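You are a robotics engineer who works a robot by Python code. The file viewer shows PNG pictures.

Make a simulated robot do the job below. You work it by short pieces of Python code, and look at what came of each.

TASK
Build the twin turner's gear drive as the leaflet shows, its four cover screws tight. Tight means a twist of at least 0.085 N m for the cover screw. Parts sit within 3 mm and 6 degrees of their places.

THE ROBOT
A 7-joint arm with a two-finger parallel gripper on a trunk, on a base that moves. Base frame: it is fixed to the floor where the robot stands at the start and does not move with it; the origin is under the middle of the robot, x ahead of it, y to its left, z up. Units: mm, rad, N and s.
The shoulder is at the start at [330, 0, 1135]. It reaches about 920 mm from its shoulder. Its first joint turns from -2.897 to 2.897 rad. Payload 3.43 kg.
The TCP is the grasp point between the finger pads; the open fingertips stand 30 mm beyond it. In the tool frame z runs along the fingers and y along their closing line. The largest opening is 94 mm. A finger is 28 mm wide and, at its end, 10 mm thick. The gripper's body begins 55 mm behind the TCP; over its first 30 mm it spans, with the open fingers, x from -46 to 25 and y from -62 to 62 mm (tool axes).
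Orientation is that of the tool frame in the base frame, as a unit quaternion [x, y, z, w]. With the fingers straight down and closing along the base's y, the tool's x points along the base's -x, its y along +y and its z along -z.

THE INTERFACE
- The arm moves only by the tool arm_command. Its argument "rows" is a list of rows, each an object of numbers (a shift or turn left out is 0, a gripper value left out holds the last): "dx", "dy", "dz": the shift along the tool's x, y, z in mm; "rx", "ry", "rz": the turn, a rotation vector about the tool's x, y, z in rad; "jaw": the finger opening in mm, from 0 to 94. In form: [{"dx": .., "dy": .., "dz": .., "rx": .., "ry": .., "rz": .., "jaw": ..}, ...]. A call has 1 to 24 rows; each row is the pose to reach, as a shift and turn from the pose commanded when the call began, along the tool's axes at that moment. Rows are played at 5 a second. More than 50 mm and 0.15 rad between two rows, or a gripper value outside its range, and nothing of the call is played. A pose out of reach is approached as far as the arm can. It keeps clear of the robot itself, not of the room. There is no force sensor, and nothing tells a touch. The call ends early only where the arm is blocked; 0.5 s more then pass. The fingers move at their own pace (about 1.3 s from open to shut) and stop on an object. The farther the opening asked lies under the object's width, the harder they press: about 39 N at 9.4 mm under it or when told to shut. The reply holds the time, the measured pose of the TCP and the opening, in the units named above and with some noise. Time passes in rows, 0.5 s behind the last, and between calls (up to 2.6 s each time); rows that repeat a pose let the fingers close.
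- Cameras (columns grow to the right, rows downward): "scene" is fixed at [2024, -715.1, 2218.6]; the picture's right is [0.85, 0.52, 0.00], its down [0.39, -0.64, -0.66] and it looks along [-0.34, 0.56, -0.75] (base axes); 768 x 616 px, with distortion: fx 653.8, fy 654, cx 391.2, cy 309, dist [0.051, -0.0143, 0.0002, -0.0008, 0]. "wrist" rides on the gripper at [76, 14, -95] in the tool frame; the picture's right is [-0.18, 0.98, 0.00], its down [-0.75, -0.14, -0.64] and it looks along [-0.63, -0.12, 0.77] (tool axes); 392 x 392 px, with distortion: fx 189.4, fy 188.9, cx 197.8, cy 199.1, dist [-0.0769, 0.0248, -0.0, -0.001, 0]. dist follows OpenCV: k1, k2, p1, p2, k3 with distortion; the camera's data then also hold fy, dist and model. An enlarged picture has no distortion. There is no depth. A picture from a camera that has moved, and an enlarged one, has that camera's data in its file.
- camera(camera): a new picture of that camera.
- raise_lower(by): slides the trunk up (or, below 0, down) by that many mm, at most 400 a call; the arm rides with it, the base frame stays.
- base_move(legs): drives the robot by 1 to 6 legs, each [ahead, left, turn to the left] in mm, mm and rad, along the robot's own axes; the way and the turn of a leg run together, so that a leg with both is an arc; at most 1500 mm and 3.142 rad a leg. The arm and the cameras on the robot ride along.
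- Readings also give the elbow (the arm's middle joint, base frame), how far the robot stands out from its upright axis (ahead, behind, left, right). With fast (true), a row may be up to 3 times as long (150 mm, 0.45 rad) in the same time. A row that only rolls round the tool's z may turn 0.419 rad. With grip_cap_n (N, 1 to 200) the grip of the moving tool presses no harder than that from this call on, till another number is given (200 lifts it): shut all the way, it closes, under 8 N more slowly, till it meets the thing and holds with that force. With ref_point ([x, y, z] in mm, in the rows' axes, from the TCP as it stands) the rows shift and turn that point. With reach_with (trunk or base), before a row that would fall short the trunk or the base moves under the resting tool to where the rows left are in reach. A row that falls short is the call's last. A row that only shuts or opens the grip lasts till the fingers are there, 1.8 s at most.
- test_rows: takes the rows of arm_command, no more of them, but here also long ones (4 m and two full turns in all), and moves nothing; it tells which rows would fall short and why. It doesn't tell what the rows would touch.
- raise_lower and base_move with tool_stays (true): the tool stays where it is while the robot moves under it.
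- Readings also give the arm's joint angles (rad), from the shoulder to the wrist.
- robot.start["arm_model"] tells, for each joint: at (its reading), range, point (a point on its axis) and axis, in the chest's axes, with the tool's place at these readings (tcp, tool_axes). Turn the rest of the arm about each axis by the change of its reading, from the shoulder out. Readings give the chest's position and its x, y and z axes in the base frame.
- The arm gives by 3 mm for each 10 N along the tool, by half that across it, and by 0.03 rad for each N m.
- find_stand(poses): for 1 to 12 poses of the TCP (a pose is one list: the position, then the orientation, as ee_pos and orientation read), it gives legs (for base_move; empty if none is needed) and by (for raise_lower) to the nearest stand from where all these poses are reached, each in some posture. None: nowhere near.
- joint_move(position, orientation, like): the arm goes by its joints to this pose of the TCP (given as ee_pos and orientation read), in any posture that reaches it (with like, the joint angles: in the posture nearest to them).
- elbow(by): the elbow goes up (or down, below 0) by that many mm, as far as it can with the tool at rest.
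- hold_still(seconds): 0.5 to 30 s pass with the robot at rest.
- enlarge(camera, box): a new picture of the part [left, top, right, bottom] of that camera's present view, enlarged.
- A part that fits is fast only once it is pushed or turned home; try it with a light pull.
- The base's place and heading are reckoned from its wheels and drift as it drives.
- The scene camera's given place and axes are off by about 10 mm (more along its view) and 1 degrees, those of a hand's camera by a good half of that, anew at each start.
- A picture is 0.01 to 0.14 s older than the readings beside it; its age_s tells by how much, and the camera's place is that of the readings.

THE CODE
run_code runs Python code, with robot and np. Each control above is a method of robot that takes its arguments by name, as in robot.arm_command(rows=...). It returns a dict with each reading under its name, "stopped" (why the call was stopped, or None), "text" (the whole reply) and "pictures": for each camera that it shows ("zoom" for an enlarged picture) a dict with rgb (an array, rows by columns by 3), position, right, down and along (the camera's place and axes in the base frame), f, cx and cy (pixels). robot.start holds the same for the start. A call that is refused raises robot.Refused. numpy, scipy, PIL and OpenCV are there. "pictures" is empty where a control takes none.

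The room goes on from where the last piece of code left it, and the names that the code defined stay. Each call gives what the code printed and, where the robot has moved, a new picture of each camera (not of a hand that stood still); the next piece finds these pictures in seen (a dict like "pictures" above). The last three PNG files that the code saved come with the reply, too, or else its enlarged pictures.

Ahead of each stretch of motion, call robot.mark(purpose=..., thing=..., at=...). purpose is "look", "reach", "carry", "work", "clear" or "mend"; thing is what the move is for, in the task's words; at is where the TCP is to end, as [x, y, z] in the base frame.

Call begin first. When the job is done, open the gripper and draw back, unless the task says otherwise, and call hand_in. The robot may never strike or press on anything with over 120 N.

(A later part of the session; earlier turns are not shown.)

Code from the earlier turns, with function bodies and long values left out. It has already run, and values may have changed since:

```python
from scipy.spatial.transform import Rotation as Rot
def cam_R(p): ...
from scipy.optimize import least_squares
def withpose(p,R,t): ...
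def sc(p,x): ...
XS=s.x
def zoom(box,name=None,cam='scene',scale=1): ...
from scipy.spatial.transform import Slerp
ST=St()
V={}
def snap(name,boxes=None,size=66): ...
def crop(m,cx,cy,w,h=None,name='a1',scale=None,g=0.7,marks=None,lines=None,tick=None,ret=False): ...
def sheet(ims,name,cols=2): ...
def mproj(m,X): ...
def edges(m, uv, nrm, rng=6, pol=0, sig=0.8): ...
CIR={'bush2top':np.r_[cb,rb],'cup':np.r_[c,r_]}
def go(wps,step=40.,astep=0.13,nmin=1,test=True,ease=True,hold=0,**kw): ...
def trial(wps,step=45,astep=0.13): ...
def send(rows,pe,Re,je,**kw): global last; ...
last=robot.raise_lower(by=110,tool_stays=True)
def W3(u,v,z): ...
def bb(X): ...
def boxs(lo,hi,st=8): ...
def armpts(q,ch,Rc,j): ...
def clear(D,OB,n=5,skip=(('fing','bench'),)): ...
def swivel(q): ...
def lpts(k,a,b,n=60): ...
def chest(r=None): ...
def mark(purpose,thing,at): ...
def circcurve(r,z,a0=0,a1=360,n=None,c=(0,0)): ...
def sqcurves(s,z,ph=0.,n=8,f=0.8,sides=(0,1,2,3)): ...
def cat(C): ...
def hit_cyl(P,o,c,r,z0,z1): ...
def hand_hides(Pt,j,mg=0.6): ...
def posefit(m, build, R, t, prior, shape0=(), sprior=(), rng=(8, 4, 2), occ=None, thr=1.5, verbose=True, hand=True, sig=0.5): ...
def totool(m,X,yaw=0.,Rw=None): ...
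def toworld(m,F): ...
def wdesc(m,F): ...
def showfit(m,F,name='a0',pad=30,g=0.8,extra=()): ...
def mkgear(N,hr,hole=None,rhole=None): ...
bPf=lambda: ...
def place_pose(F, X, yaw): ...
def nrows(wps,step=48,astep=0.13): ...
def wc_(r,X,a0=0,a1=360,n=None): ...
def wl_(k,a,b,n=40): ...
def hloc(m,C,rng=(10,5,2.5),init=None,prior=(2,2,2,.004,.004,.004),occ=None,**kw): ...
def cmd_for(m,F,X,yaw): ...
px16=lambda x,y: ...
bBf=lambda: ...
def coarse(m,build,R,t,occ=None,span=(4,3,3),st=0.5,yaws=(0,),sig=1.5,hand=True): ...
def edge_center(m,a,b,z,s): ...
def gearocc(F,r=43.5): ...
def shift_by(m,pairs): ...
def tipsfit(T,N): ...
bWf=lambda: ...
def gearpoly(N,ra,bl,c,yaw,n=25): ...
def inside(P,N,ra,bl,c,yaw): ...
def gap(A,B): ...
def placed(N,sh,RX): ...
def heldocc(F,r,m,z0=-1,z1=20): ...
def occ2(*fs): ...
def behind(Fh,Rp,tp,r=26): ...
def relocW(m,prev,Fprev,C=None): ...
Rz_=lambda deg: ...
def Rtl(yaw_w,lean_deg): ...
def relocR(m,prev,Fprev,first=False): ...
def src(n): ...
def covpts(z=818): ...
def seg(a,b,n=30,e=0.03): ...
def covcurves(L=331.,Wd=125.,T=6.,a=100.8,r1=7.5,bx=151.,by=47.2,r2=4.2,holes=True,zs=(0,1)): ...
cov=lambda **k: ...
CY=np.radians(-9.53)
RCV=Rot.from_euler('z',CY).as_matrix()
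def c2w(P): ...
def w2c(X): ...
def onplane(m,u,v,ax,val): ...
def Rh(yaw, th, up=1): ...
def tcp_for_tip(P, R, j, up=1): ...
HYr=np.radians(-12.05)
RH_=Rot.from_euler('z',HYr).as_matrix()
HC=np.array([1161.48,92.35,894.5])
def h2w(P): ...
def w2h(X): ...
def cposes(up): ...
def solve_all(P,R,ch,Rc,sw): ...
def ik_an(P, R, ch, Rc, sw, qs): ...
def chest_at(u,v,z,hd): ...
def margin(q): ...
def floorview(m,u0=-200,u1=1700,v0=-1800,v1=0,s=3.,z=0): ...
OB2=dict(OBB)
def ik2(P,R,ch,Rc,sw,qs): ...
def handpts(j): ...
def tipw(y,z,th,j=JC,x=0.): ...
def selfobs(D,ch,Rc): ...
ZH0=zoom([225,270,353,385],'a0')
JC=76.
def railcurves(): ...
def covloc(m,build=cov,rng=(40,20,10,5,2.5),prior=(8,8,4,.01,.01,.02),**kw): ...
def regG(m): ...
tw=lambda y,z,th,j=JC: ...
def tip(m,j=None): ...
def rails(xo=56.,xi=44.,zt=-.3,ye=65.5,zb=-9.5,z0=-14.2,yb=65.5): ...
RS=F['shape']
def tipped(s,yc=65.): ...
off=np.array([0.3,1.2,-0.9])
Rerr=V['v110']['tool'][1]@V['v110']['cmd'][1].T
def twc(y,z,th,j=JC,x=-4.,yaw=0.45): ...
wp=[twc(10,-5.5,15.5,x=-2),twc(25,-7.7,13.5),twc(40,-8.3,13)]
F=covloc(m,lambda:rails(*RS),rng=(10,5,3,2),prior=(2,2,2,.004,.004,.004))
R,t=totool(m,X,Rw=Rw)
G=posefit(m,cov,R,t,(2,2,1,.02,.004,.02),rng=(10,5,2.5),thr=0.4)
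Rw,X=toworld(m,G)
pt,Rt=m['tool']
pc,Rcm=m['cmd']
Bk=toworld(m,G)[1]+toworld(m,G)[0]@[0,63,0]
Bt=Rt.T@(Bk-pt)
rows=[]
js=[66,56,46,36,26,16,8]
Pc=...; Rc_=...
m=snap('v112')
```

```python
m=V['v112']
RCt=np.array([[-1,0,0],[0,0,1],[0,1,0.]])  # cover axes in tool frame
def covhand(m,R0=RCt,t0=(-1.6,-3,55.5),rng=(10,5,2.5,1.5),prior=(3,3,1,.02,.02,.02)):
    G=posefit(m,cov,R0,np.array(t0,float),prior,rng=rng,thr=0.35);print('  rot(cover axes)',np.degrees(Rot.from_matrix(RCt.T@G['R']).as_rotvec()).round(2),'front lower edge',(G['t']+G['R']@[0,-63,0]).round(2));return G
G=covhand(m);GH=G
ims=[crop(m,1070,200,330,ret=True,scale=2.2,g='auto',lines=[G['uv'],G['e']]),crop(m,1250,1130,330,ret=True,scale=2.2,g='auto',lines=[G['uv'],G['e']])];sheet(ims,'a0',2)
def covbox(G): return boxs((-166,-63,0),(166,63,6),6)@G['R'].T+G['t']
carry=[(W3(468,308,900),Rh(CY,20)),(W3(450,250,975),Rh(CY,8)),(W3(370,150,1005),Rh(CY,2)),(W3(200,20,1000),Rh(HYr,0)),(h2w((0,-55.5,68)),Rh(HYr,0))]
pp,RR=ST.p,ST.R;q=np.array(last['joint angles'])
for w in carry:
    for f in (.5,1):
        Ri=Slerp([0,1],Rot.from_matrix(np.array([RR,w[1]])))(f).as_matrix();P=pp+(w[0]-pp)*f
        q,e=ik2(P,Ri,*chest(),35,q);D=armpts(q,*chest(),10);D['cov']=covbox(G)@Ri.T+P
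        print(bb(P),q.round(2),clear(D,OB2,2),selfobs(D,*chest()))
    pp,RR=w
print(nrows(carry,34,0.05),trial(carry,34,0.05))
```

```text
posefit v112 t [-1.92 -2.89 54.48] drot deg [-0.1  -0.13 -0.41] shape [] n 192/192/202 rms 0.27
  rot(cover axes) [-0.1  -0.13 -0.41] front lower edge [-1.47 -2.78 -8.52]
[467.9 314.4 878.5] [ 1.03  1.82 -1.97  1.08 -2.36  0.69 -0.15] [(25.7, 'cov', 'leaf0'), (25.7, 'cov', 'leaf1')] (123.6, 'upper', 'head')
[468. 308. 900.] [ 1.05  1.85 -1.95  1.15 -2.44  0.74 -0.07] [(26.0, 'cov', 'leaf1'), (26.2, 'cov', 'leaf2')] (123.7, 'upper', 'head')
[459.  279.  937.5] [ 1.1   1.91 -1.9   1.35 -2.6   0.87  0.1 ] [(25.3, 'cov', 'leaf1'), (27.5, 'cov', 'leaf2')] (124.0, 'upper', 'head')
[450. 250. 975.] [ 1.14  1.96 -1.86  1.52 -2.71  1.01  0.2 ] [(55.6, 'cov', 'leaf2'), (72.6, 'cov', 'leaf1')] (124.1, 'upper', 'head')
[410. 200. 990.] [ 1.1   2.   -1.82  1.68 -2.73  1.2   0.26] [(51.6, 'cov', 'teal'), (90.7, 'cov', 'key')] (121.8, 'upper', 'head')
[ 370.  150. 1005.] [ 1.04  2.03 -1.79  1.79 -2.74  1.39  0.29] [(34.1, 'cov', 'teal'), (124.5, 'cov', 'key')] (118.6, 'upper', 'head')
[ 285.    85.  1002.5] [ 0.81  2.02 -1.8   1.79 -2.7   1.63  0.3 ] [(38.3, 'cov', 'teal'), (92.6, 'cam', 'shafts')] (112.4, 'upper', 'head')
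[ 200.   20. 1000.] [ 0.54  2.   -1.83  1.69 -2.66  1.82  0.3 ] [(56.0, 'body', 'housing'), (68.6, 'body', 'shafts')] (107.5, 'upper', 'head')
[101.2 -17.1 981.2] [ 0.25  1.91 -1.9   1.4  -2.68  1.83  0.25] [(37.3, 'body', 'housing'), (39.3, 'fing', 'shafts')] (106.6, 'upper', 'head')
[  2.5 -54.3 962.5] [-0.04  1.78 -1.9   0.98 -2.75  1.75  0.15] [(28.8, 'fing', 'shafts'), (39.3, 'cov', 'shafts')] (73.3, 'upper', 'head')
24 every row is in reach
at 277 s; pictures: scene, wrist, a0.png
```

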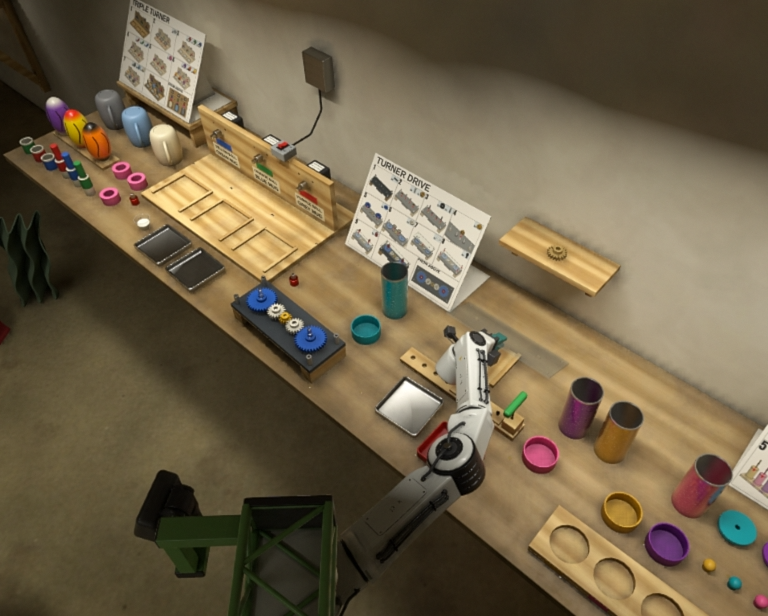

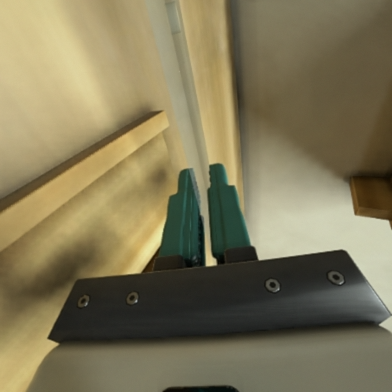

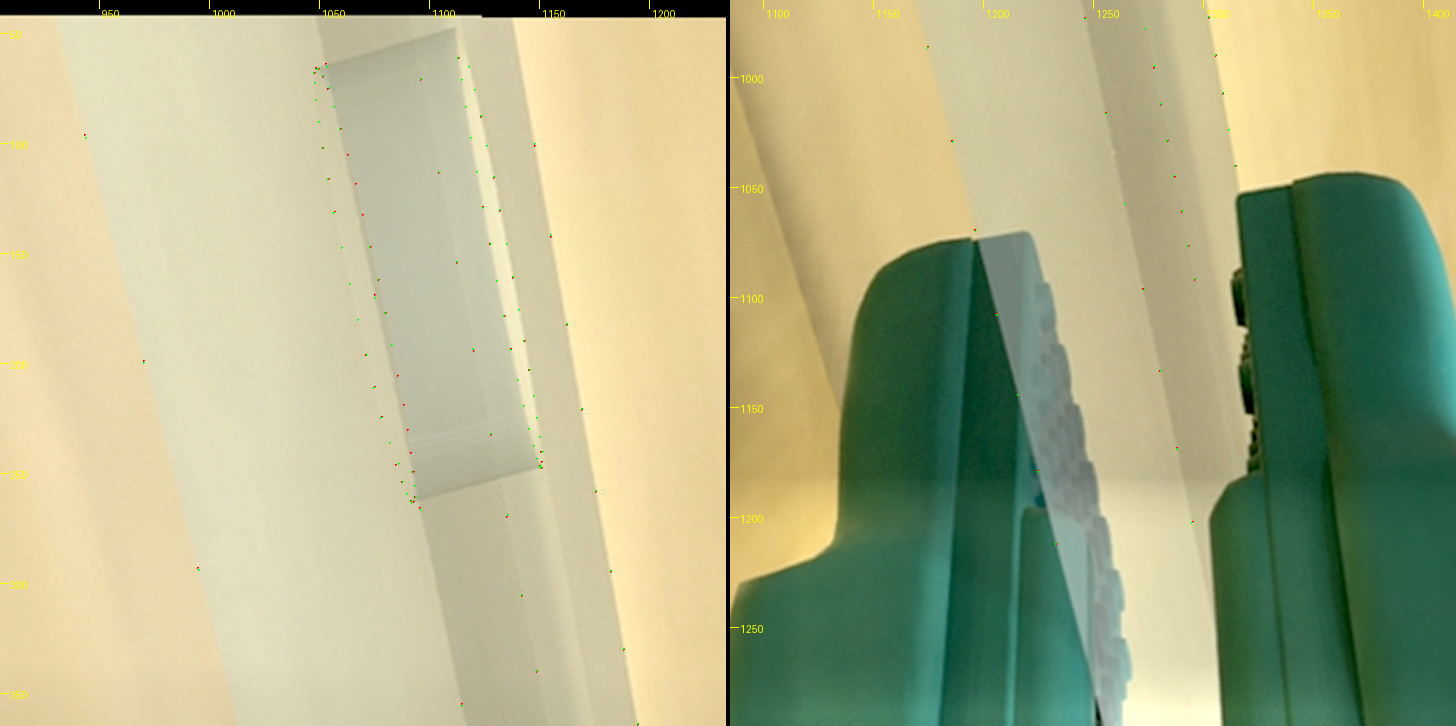

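```python
mark('carry','cover',h2w((0,-55,3)))
go([(ST.p+[0,0,10],None,None,5),(W3(470,308,900),Rh(CY,20),None,14),(W3(465,280,940),Rh(CY,12),None,20)],20,0.05)
assert 8<last['grip_width']<12
m=snap('v113');G=covhand(m,GH['R'],GH['t']);crop(m,1150,700,700,1400,'a0',scale=0.8,lines=[G['uv']])
```

```text
t=279.4 stopped=None fk=[1658.85  292.03  939.08] ee=[1675.0, 290.2, 938.0] fk-cmd=[-2.84  1.5  -0.92] rot(mrad,tool)=[ 1.07  2.98 -0.87] grip=10.3 q=[1.11, 1.894, -1.887, 1.367, -2.663, 0.885, 0.122] trunk=[-192.0, 418.0]
posefit v113 t [-1.93 -3.31 54.48] drot deg [-0.42 -0.1   0.  ] shape [] n 166/166/201 rms 0.36
  rot(cover axes) [-0.52 -0.23 -0.4 ] front lower edge [-1.48 -2.74 -8.52]
at 279 s; pictures: scene, wrist, a0.png
```

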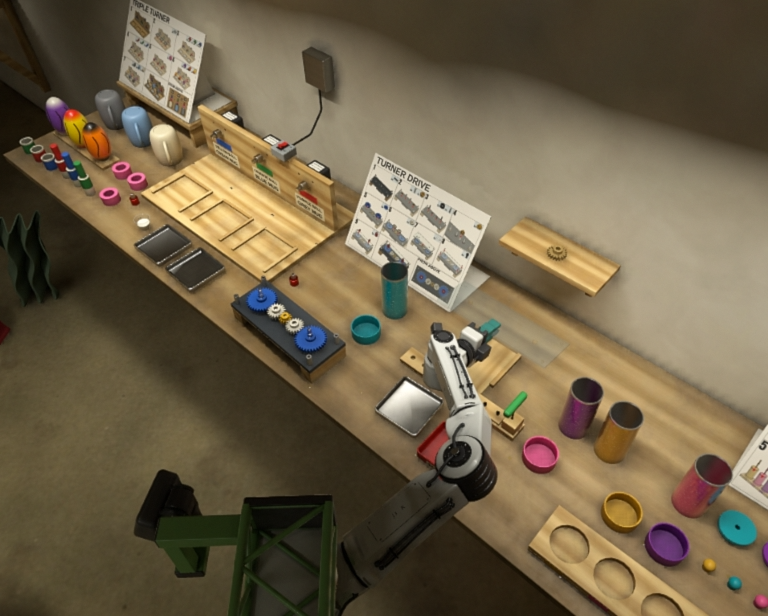

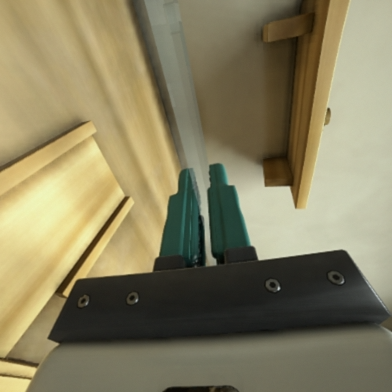

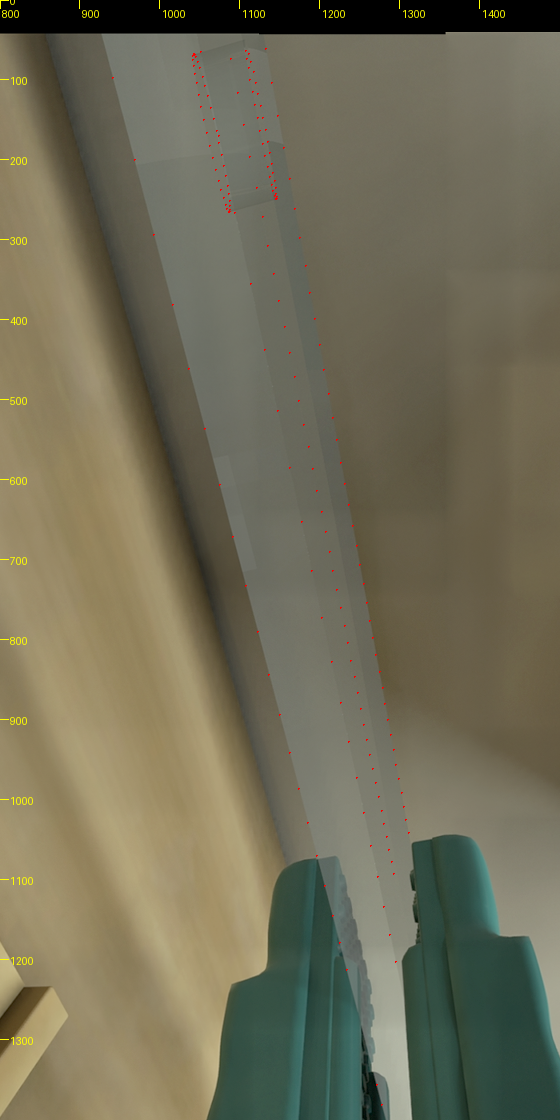

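```python
GH=G
Ph,Rh_=place_pose(G,h2w((0,0,41)),HYr);print(bb(Ph))
carry=[(W3(440,225,990),Rh(CY,5)),(W3(365,140,1008),Rh(CY,1)),(W3(200,15,1000),Rh_),(Ph+[25,-3,30],Rh_),(Ph,Rh_,None,14)]
print(nrows(carry,34,0.05))
go(carry,34,0.05)
assert 8<last['grip_width']<12
m=snap('v114');print(swivel(m['q']));G=covhand(m,GH['R'],GH['t']);crop(m,1100,900,2000,1750,'a0',scale=0.6,lines=[G['uv']])
zz=zoom([225,255,353,375],'a1')
```

```text
[  1.  -53.2 938.3]
22
 t=284.9 stopped=None fk=[1150.2    38.32  933.83] ee=[1157.9, 54.6, 933.5] fk-cmd=[ 1.6  -1.03 -4.49] rot(mrad,tool)=[ 2.69  7.27 -0.23] grip=10.4 q=[-0.093, 1.805, -2.089, 0.958, -2.609, 1.698, 0.269] trunk=[-192.0, 418.0]
(np.float64(44.24145994019913), np.float64(643.1851386853335))
posefit v114 t [-1.91 -3.57 54.49] drot deg [-0.25 -0.01  0.07] shape [] n 171/171/205 rms 0.37
  rot(cover axes) [-0.77 -0.24 -0.34] front lower edge [-1.54 -2.72 -8.5 ]
at 285 s; pictures: scene, wrist, a0.png, a1.png
```

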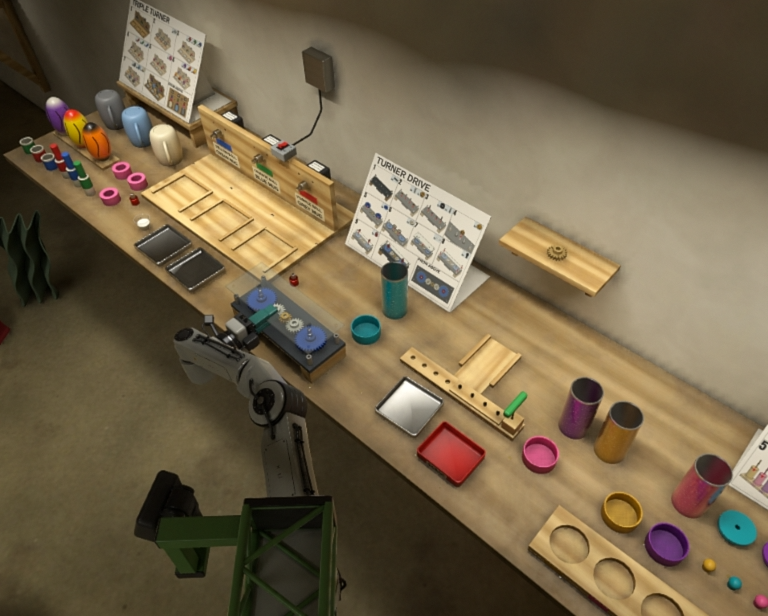

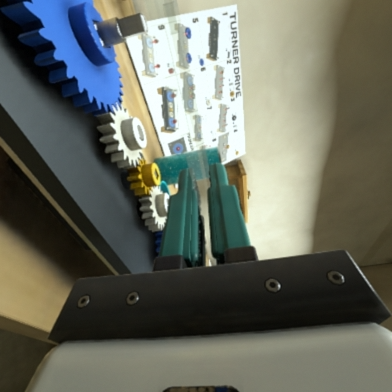

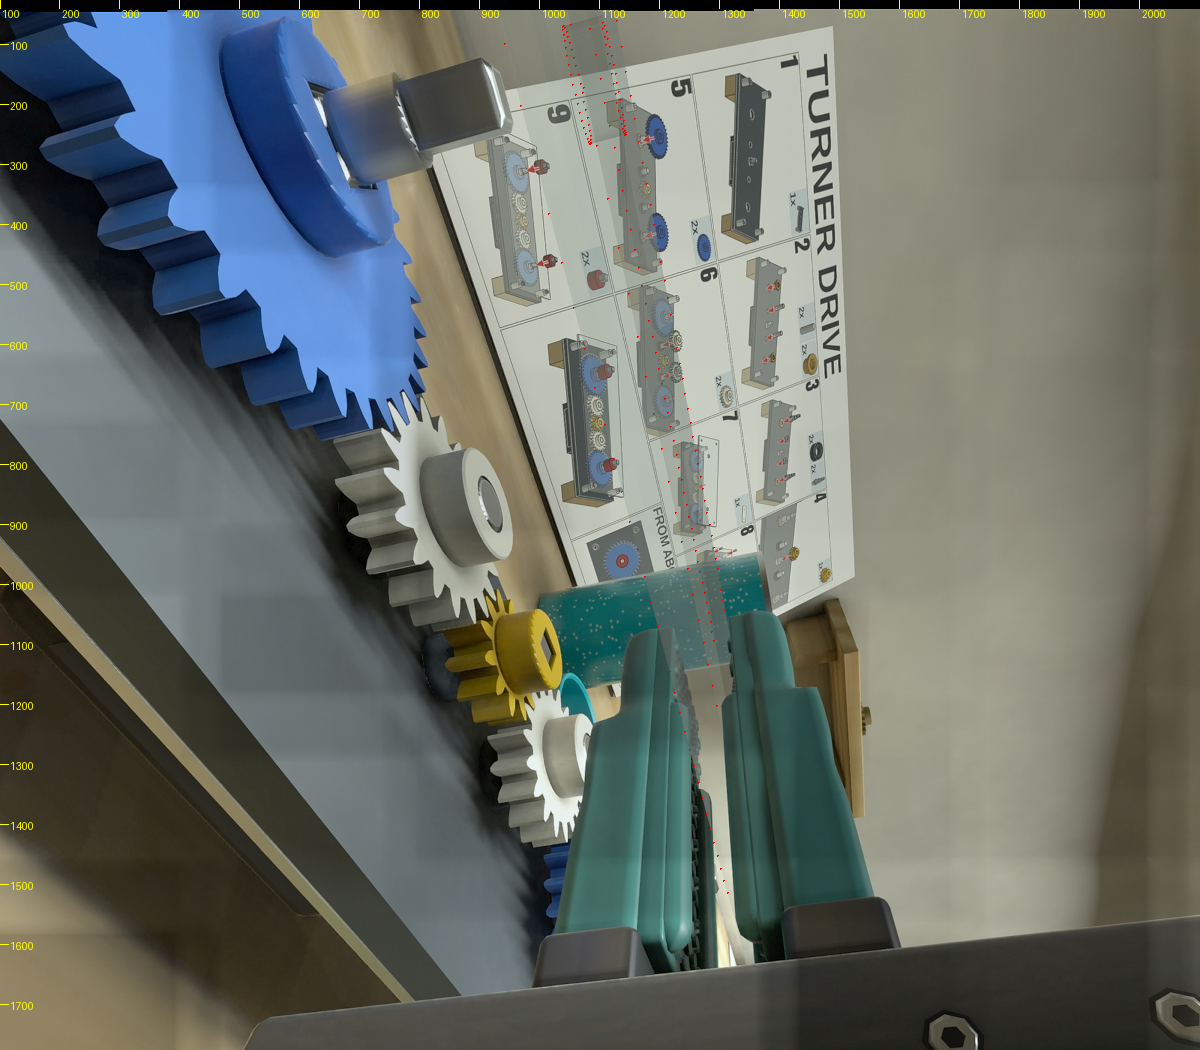

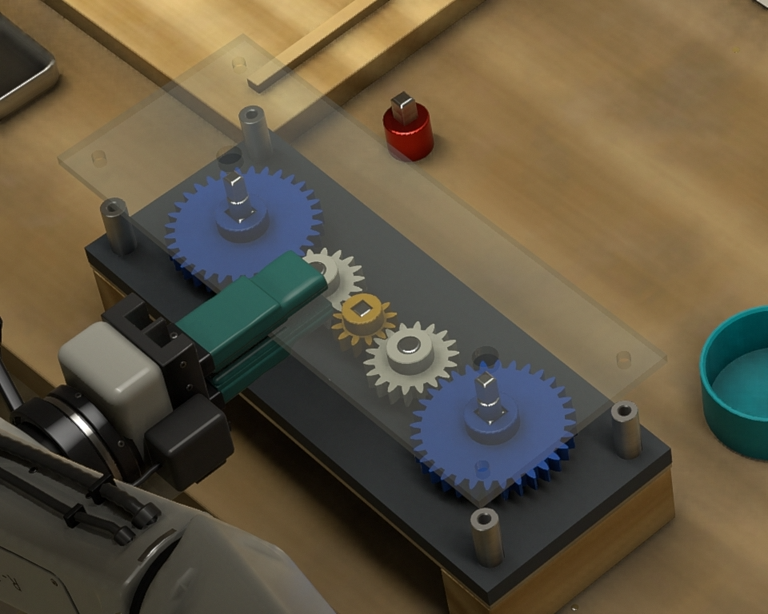

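```python
for k in ('eF','eB','eL','eR'):
    try: print(k,w2h(lpts(k,-50,50,2)).round(2).tolist())
    except Exception as e: print(k,e)
print({k:(w2h(v[0] if isinstance(v,(tuple,list)) and np.ndim(v[0]) else v[:3]).round(2).tolist(),v[1] if isinstance(v,(tuple,list)) else v) for k,v in CIR.items()} if isinstance(CIR,dict) else CIR)
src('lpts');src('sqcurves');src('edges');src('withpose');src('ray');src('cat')
print(w2h([1260.5,71.85,919.5]),w2h([1063.3,112.9,919.5]))
```

```text
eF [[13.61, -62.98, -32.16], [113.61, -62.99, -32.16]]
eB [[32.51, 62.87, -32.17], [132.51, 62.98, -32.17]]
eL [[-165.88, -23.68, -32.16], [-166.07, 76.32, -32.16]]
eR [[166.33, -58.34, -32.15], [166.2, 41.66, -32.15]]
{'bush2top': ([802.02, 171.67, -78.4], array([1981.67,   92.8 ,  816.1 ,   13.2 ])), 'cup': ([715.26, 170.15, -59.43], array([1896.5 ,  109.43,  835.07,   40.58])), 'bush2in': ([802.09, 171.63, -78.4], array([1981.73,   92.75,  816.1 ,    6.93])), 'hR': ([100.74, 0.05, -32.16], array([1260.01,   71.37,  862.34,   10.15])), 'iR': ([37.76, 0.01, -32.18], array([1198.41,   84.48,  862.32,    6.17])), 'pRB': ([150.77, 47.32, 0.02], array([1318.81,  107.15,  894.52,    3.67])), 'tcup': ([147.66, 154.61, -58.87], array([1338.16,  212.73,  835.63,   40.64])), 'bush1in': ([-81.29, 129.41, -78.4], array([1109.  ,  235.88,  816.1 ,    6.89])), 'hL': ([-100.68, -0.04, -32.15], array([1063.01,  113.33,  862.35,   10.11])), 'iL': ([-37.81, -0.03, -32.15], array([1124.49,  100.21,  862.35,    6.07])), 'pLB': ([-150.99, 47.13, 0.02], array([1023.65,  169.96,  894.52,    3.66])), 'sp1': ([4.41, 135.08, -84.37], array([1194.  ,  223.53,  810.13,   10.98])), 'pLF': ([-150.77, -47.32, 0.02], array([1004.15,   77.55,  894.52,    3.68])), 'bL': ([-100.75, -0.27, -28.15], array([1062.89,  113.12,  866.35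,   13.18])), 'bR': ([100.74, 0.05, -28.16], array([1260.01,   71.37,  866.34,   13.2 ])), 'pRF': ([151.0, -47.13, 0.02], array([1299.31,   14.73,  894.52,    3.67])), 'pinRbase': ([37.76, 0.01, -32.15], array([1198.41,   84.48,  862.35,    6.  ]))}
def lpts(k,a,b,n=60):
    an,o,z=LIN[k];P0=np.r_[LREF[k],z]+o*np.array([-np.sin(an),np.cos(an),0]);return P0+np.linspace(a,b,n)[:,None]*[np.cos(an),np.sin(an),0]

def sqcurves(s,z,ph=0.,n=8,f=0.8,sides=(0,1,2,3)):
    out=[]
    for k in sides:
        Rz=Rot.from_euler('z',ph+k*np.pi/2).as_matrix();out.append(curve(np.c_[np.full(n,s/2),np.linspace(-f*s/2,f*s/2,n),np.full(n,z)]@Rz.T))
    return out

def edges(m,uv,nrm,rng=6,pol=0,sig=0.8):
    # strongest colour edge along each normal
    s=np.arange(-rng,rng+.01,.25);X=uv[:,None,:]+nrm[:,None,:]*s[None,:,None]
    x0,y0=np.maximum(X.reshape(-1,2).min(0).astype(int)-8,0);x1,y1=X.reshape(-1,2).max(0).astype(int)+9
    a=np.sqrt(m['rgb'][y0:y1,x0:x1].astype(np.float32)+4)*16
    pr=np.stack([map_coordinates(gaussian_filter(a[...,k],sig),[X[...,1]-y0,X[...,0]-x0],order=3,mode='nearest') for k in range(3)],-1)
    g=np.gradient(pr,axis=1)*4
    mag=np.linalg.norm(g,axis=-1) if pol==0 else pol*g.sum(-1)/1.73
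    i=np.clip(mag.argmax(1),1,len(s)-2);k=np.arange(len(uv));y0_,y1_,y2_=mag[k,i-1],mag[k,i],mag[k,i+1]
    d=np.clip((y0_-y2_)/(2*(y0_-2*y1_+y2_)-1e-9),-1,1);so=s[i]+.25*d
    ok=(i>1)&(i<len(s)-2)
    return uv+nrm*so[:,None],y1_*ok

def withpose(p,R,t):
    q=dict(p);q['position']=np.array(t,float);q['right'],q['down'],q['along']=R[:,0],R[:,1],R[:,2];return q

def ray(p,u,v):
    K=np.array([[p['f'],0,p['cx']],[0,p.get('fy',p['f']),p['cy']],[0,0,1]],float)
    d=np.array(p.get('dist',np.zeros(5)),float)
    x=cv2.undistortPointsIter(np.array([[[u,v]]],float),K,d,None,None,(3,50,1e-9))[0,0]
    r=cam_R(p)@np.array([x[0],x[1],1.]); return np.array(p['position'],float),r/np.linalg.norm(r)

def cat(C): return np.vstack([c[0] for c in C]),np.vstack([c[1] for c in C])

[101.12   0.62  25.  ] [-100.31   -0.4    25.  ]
at 285 s; pictures: none, as the robot has not moved
```

```python
def gfit(img,proj,build,x0,prior,rng=(8,4,2),thr=1.0,sig=0.5,mask=None,verbose=True,tag=''):
    # generic edge fit: build(x)->curves in world, proj(x,P)->pixels
    x0=np.array(x0,float);x=x0.copy();pr=np.array(prior,float);H,Wd=img['rgb'].shape[:2]
    for rg in rng:
        P,T=cat(build(x));uv=proj(x,P);tn=proj(x,P+.05*T)-uv;tn/=np.linalg.norm(tn,axis=1)[:,None];nr=np.c_[tn[:,1],-tn[:,0]]
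        ok=(uv[:,0]>12)&(uv[:,0]<Wd-12)&(uv[:,1]>12)&(uv[:,1]<H-12)
        if mask: ok&=mask(x,P,uv)
        idx=np.where(ok)[0];e,w=edges(img,uv[idx],nr[idx],rg);k=w>thr;idx=idx[k];e=e[k];nn=nr[idx];ne=len(idx)
        f=lambda x:np.r_[((proj(x,cat(build(x))[0][idx])-e)*nn).sum(1)/sig,(x-x0)/pr]
        def rho(z):
            o=np.vstack([np.log1p(z),1/(1+z),-1/(1+z)**2]);o[0,ne:]=z[ne:];o[1,ne:]=1;o[2,ne:]=0;return o
        s=least_squares(f,x,loss=rho,x_scale=pr);x=s.x
    res=s.fun[:ne]*sig;inl=np.abs(res)<1.2
    if verbose: print('gfit',tag,x.round(3),'n %d/%d/%d rms %.2f'%(inl.sum(),ne,ok.sum(),res[inl].std()))
    return dict(x=x,uv=proj(x,cat(build(x))[0][ok]),e=e[inl],n=inl.sum())
def xf(C,R,t): return [(P@R.T+t,T@R.T) for P,T in C]
def zproj(S,P):
    c=(P-S['position'])@cam_R(S);return np.c_[S['cx']+S['f']*c[:,0]/c[:,2],S['cy']+S['f']*c[:,1]/c[:,2]]
POSTS=[(-150.9,-47.25),(-150.9,47.25),(150.9,47.25),(150.9,-47.25)]
def hcurves_scene():
    z=-32.15;C=seg((-166,-63,z),(-60,-63,z),30)+seg((20,-63,z),(166,-63,z),40)+seg((-130,63,z),(135,63,z),70)+seg((166.2,-63,z),(166.2,63,z),40)+seg((-166,-25,z),(-166,25,z),20)
    for c in POSTS: C+=circcurve(7.4,0,0,350,36,c=c)+circcurve(3.67,0,0,345,20,c=c)
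    return C
def scloc(z,x0=None,rng=(8,4,2)):
    S0_=sc(z,XS);R0=cam_R(S0_);t0=S0_['position'];C=xf(hcurves_scene(),RH_,HC)
    def cam(x):
        Rr=Rot.from_rotvec(x[3:]/1000).as_matrix();return withpose(S0_,Rr@R0,HC+Rr@(t0-HC)+R0@x[:3])
    F=gfit(z,lambda x,P:zproj(cam(x),P),lambda x:C,np.zeros(6) if x0 is None else x0,(8,8,20,8,8,8),rng=rng,tag='scene cam');F['S']=cam(F['x']);return F
FS0=scloc(ZH0,rng=(14,8,4,2));FS=scloc(zz,FS0['x'],rng=(4,2))
def sccov(z,S,X0,zpr=0.3,rng=(8,4,2),tpr=3.):
    bld=lambda x:xf(cov(),RH_@Rot.from_rotvec(x[3:]/1000).as_matrix(),h2w(x[:3]))
    F=gfit(z,lambda x,P:zproj(S,P),bld,X0,(5,5,zpr,tpr,tpr,20),rng=rng,thr=0.4,tag='cover');return F
m=V['v114']
def hcurves_wrist():
    z=-32.15;C=seg((-110,-63,z),(60,-63,z),60)
    for s in (-1,1): C+=circcurve(4.9,-1.5,0,350,30,c=(s*37.8,0))
    return C
P=mproj(m,h2w(cat(hcurves_wrist()+xf(sqcurves(8,24)+sqcurves(8,11),np.eye(3),np.array([-100.6,0,0])))[0]))
crop(m,700,850,1200,1650,'a0',scale=0.65,lines=[P])
crop(zz,384,307,768,614,'a1',scale=1.7,lines=[FS['uv'],FS['e']],g=0.8)
```

```text
gfit scene cam [ 4.9   0.1  -4.88 -7.89 -5.07 -5.56] n 352/396/424 rms 0.38
gfit scene cam [ 4.94  0.11 -5.25 -8.63 -5.5  -5.74] n 356/400/424 rms 0.39
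at 285 s; pictures: a0.png, a1.png
```

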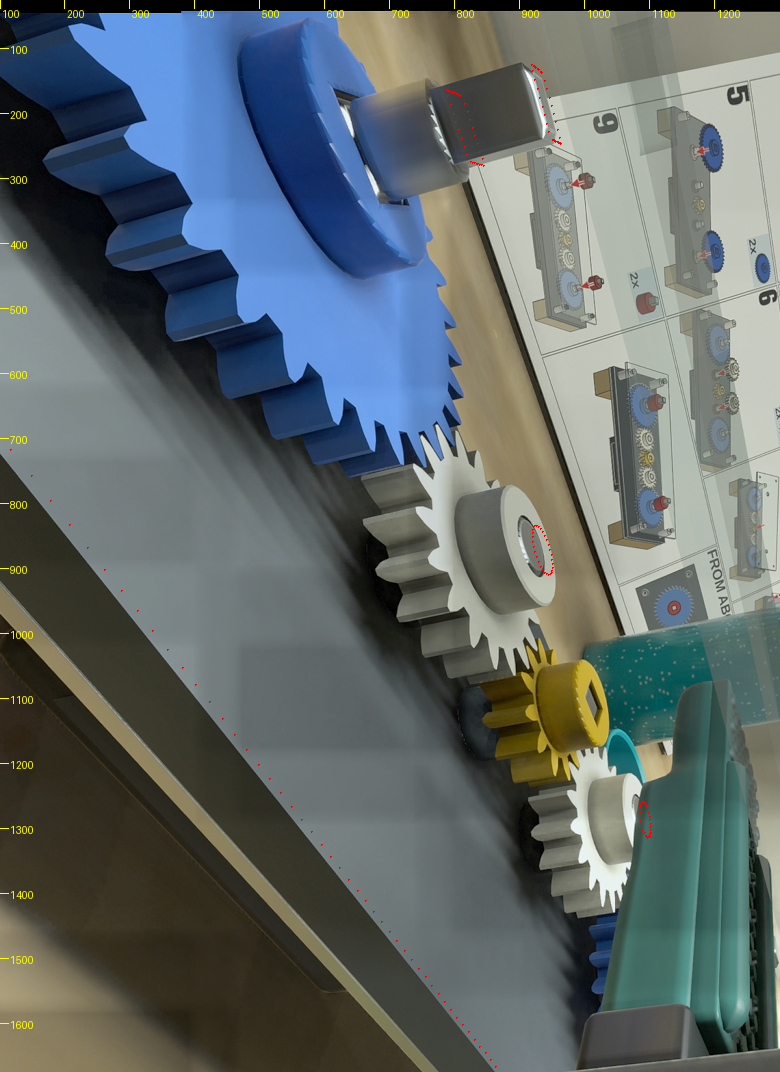

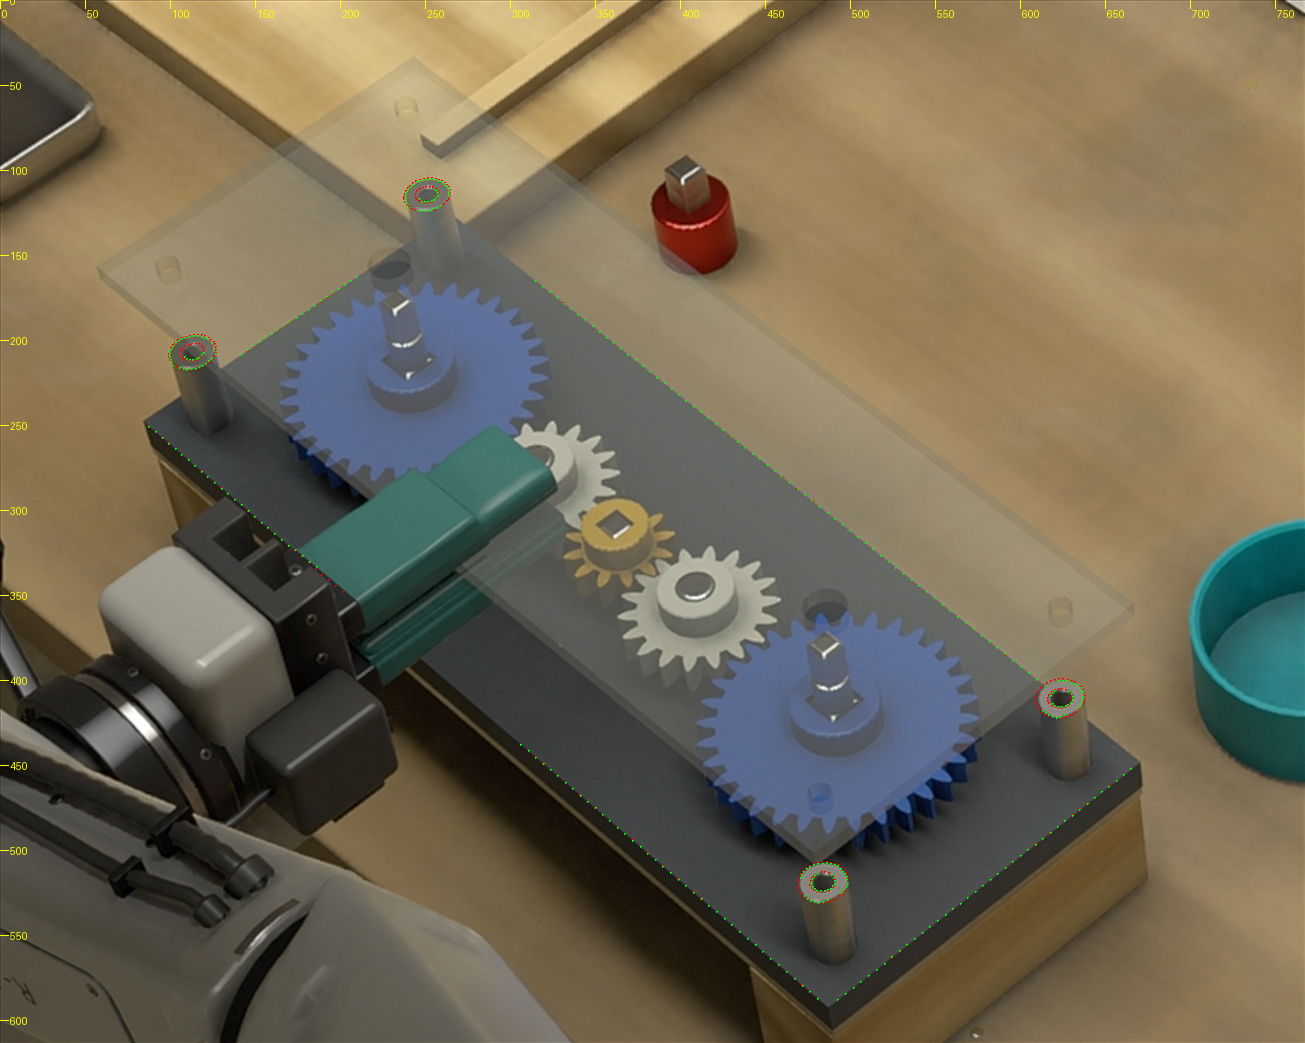

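```python
def hside(rI=11.5,rP=9.5,rB=13.,zh=-2.2,zb=-42.,rp=4.9):
    z=-32.15;C=seg((-110,-63,z),(60,-63,z),60)+seg((-110,-63,zb),(40,-63,zb),30)
    C+=circcurve(rI,zh,0,355,48,c=(-37.8,0))+circcurve(rI,zh,120,260,14,c=(37.8,0))+circcurve(rP,zh,0,355,36)+circcurve(rB,zh,0,355,60,c=(-100.7,0))
    return C
def hside_loc(m,shape=None,rng=(14,7,3,2),prior=(2,2,2,.004,.004,.004)):
    R,t=totool(m,HC,HYr)
    if shape is None: F=posefit(m,hside,R,t,prior,(11.5,9.5,13,-2.2,-42),(1,1,1,.2,2),rng=rng,thr=0.7)
    else: F=posefit(m,lambda:hside(*shape),R,t,prior,rng=rng,thr=0.7)
    Rn=RH_@F['R'].T;m['tool']=(HC-Rn@F['t'],Rn)
    print('  tool',w2h(m['tool'][0]).round(2),'tool-fk',(m['tool'][0]-m['fk'][0]).round(2),'tool-cmd',(m['tool'][0]-m['cmd'][0]).round(2),'rot-fk',np.degrees(Rot.from_matrix(Rn@m['fk'][1].T).as_rotvec()).round(2));return F
m['tool']=(m['fk'][0]+[0,0,1.2],m['fk'][1])
F=hside_loc(m,rng=(20,10,5,2.5))
crop(m,700,850,1200,1650,'a0',scale=0.65,lines=[F['uv'],F['e']])
def covh(m,G):
    Rw,X=toworld(m,G);x=np.r_[w2h(X),1000*Rot.from_matrix(RH_.T@Rw).as_rotvec()];print('cover in housing frame',x.round(2));return x
x=covh(m,G);Fc=sccov(zz,FS['S'],x)
crop(zz,384,307,768,614,'a1',scale=1.7,lines=[Fc['uv'],Fc['e']],g=0.8)
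```

```text
posefit v114 t [  0.13 -41.71  56.03] drot deg [ 0.72 -0.51 -0.35] shape [ 12.26   9.94  14.11  -1.98 -44.64] n 166/185/222 rms 0.40
  tool [  1.8  -55.75  42.05] tool-fk [ 1.4  -0.87  2.71] tool-cmd [ 3.   -1.9  -1.78] rot-fk [-0.6   0.65  0.35]
cover in housing frame [  2.55  -1.26  38.12 -19.69   8.42  14.54]
gfit cover [ 2.75  0.12 38.5  -6.75  2.31 12.46] n 762/778/832 rms 0.25
at 285 s; pictures: a0.png, a1.png
```

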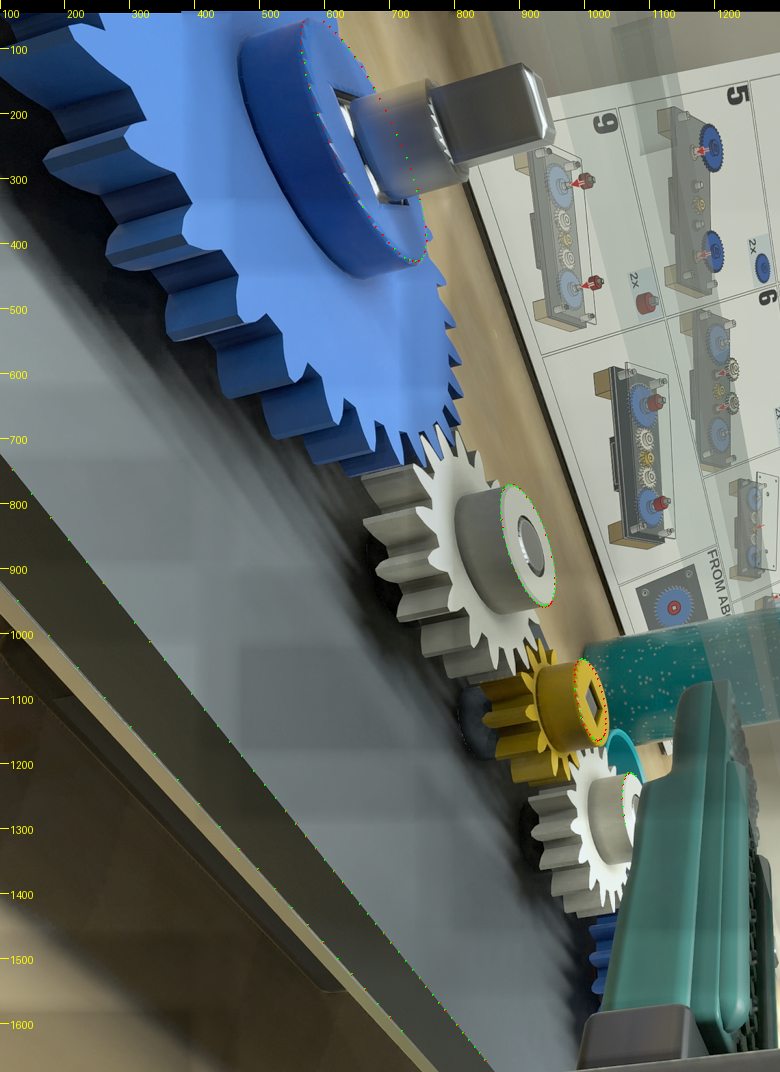

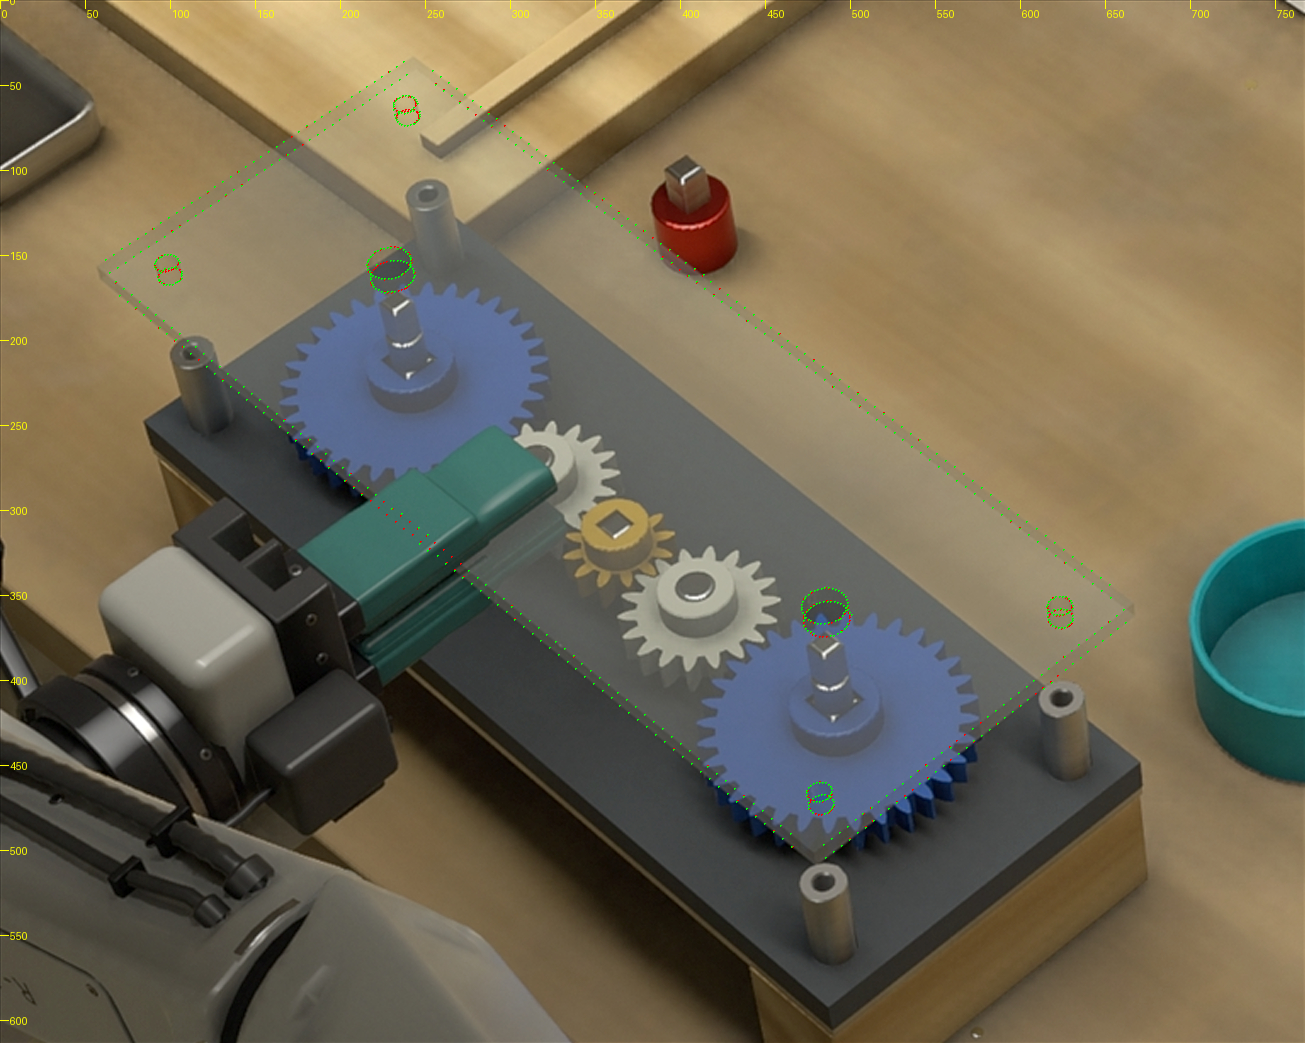

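```python
HS=F['shape']
def cmove(x,xt):
    # command that takes the cover from pose x to pose xt (housing frame: mm, mrad)
    Rr=RH_@Rot.from_rotvec(np.array(xt[3:])/1000).as_matrix()@Rot.from_rotvec(np.array(x[3:])/1000).as_matrix().T@RH_.T
    c=ST.p+ST.R@GH['t'];return c+RH_@(np.array(xt[:3])-x[:3])+Rr@(ST.p-c),Rr@ST.R
GH=G
x=np.array([2.7,-0.1,38.4,-7,1.5,12.7]);P,R=cmove(x,[0.1,0,29.5,0,0,0])
go([(P,R)],3.5,0.02)
def look(name,x0):
    global FS,zz
    m=snap(name,[(0,0,260,330)]);G=covhand(m,GH['R'],GH['t'],rng=(5,2.5,1.5))
    pv=V['v114'];m['tool']=(m['fk'][0]+pv['tool'][0]-pv['fk'][0],pv['tool'][1]@pv['fk'][1].T@m['fk'][1])
    F=hside_loc(m,HS,rng=(10,5,2.5));xw=covh(m,G)
    zz=zoom([225,258,353,378]);FS=scloc(zz,FS['x'],rng=(4,2))
    Fc=sccov(zz,FS['S'],np.r_[x0[:2],xw[2]+0.2,x0[3:]],zpr=0.1,tpr=5,rng=(5,3,2))
    a=crop(m,850,260,700,480,ret=True,scale=1.3,lines=[G['uv']]);b=crop(zz,384,307,700,560,ret=True,scale=1.3,g=0.8);sheet([a,b],'a0',1)
    return m,xw,Fc['x']
m,xw,xs=look('v115',[0,0,29.5,0,0,0])
```

```text
t=286.1 stopped=None fk=[1147.45   39.76  927.21] ee=[1153.5, 56.7, 926.2] fk-cmd=[ 2.05 -0.39 -1.83] rot(mrad,tool)=[-1.54  0.89 -1.9 ] grip=10.4 q=[-0.141, 1.787, -2.159, 0.881, -2.569, 1.674, 0.286] trunk=[-192.0, 418.0]
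posefit v115 t [-1.96 -3.64 54.8 ] drot deg [-0.03  0.02  0.13] shape [] n 165/165/204 rms 0.36
  rot(cover axes) [-0.8  -0.22 -0.21] front lower edge [-1.73 -2.77 -8.19]
posefit v115 t [ -3.17 -35.    54.45] drot deg [ 0.12 -0.15 -0.05] shape [] n 165/188/215 rms 0.42
  tool [ -2.64 -54.56  34.88] tool-fk [ 0.07 -0.21  2.17] tool-cmd [ 2.11 -0.6   0.34] rot-fk [-0.69  0.83  0.4 ]
cover in housing frame [ -0.83   0.26  31.37 -11.09   8.38  -1.48]
gfit scene cam [ 4.92  0.11 -4.99 -8.59 -5.33 -5.76] n 350/391/424 rms 0.40
gfit cover [-1.22  1.84 31.64  4.93  3.39 -5.82] n 747/770/832 rms 0.24
at 286 s; pictures: scene, wrist, a0.png
```

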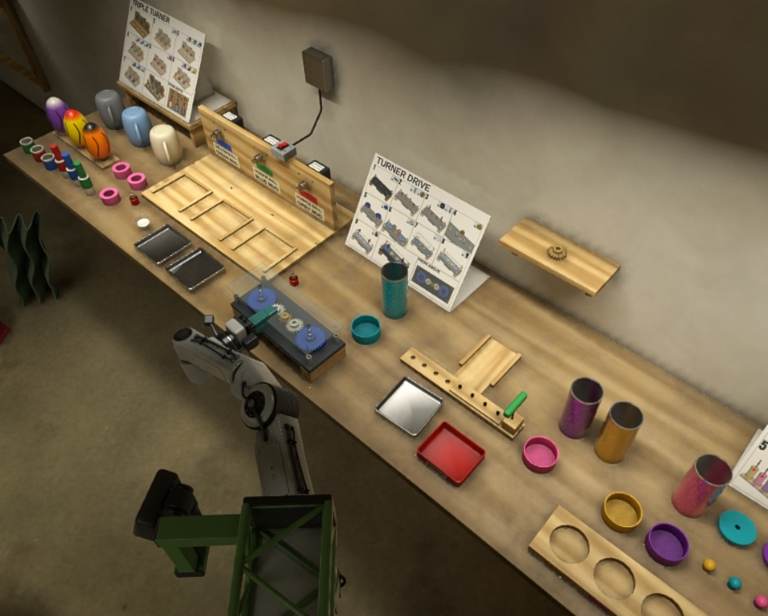

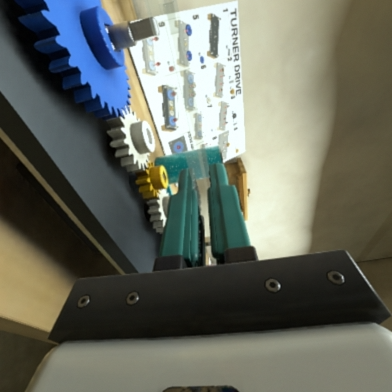

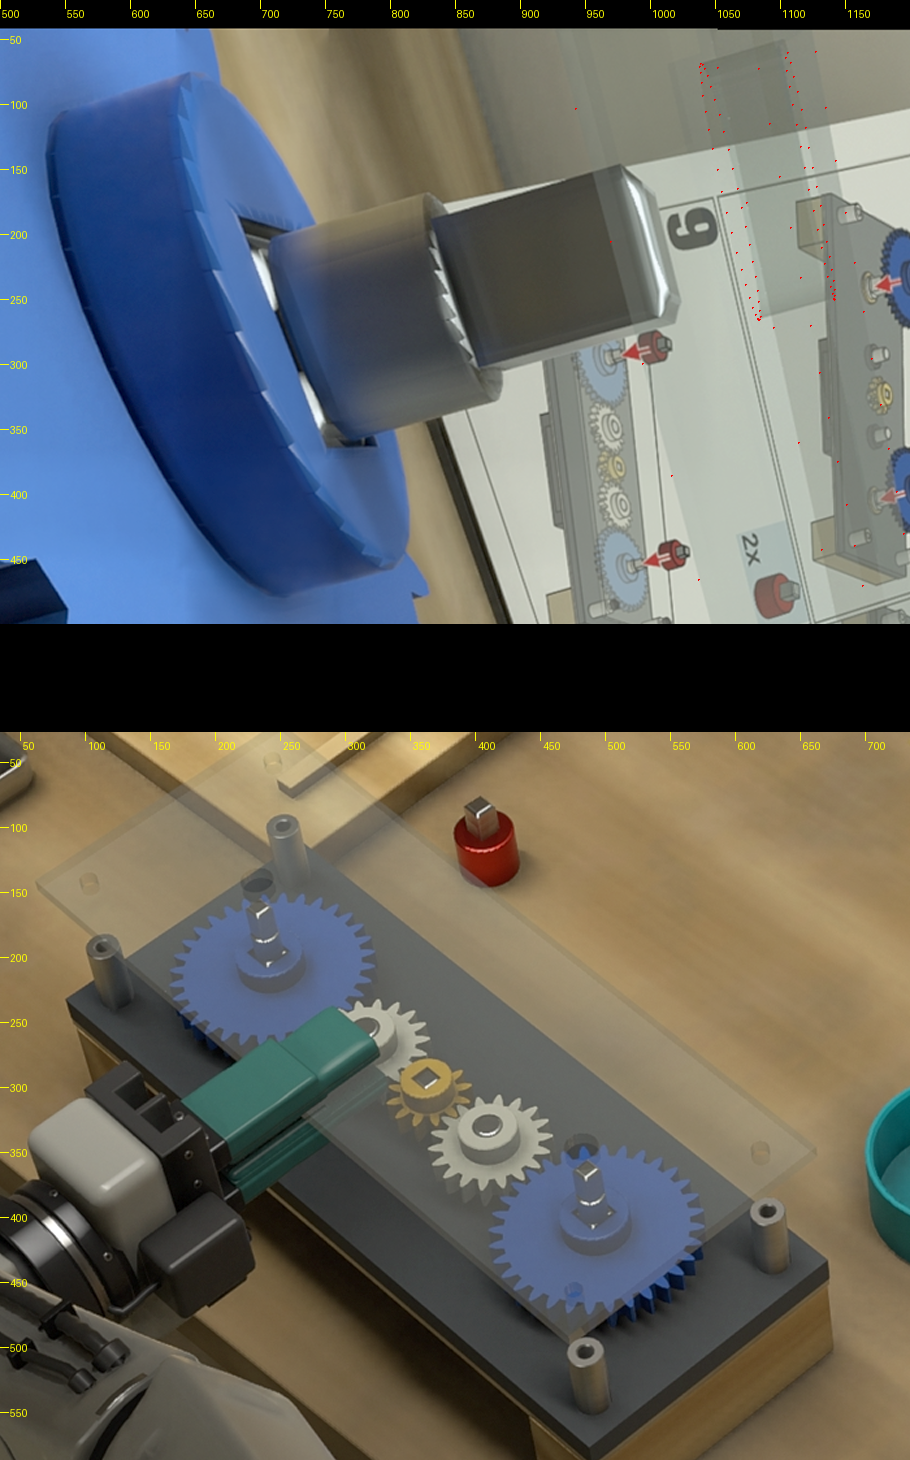

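```python
x=np.array([-1.15,1.6,31.5,0,3,-5.]);P1,R1=cmove(x,[0.3,0.0,28,0,0,1]);P2,R2_=cmove(x,[0.3,0.0,15.5,0,0,1])
go([(P1,R1,None,2.0),(P2,R2_,None,3.0)],3,0.02)
m,xw,xs=look('v116',[0,0,15.5,0,0,0])
```

```text
t=288.0 stopped=None fk=[1146.75   35.97  910.93] ee=[1152.5, 52.6, 909.8] fk-cmd=[-0.04 -2.22 -2.1 ] rot(mrad,tool)=[-2.07  4.02 -4.19] grip=10.4 q=[-0.145, 1.766, -2.168, 0.89, -2.576, 1.677, 0.307] trunk=[-192.0, 418.0]
posefit v116 t [-1.87 -3.7  54.85] drot deg [-0.07  0.03  0.19] shape [] n 162/162/202 rms 0.42
  rot(cover axes) [-0.84 -0.21 -0.14] front lower edge [-1.71 -2.77 -8.14]
posefit v116 t [ -2.46 -17.89  58.  ] drot deg [ 0.06 -0.38 -0.61] shape [] n 120/139/195 rms 0.44
  tool [ -1.05 -58.12  17.65] tool-fk [ 1.57 -0.24  1.21] tool-cmd [ 1.53 -2.47 -0.89] rot-fk [-0.58  1.03  0.96]
cover in housing frame [ -0.37  -3.22  14.19 -10.17   7.07  18.57]
gfit scene cam [ 4.79  0.15 -4.42 -7.58 -5.09 -5.59] n 358/403/424 rms 0.39
gfit cover [-1.42 -0.36 14.44  4.33 -3.43  2.69] n 738/769/832 rms 0.28
at 288 s; pictures: scene, wrist, a0.png
```

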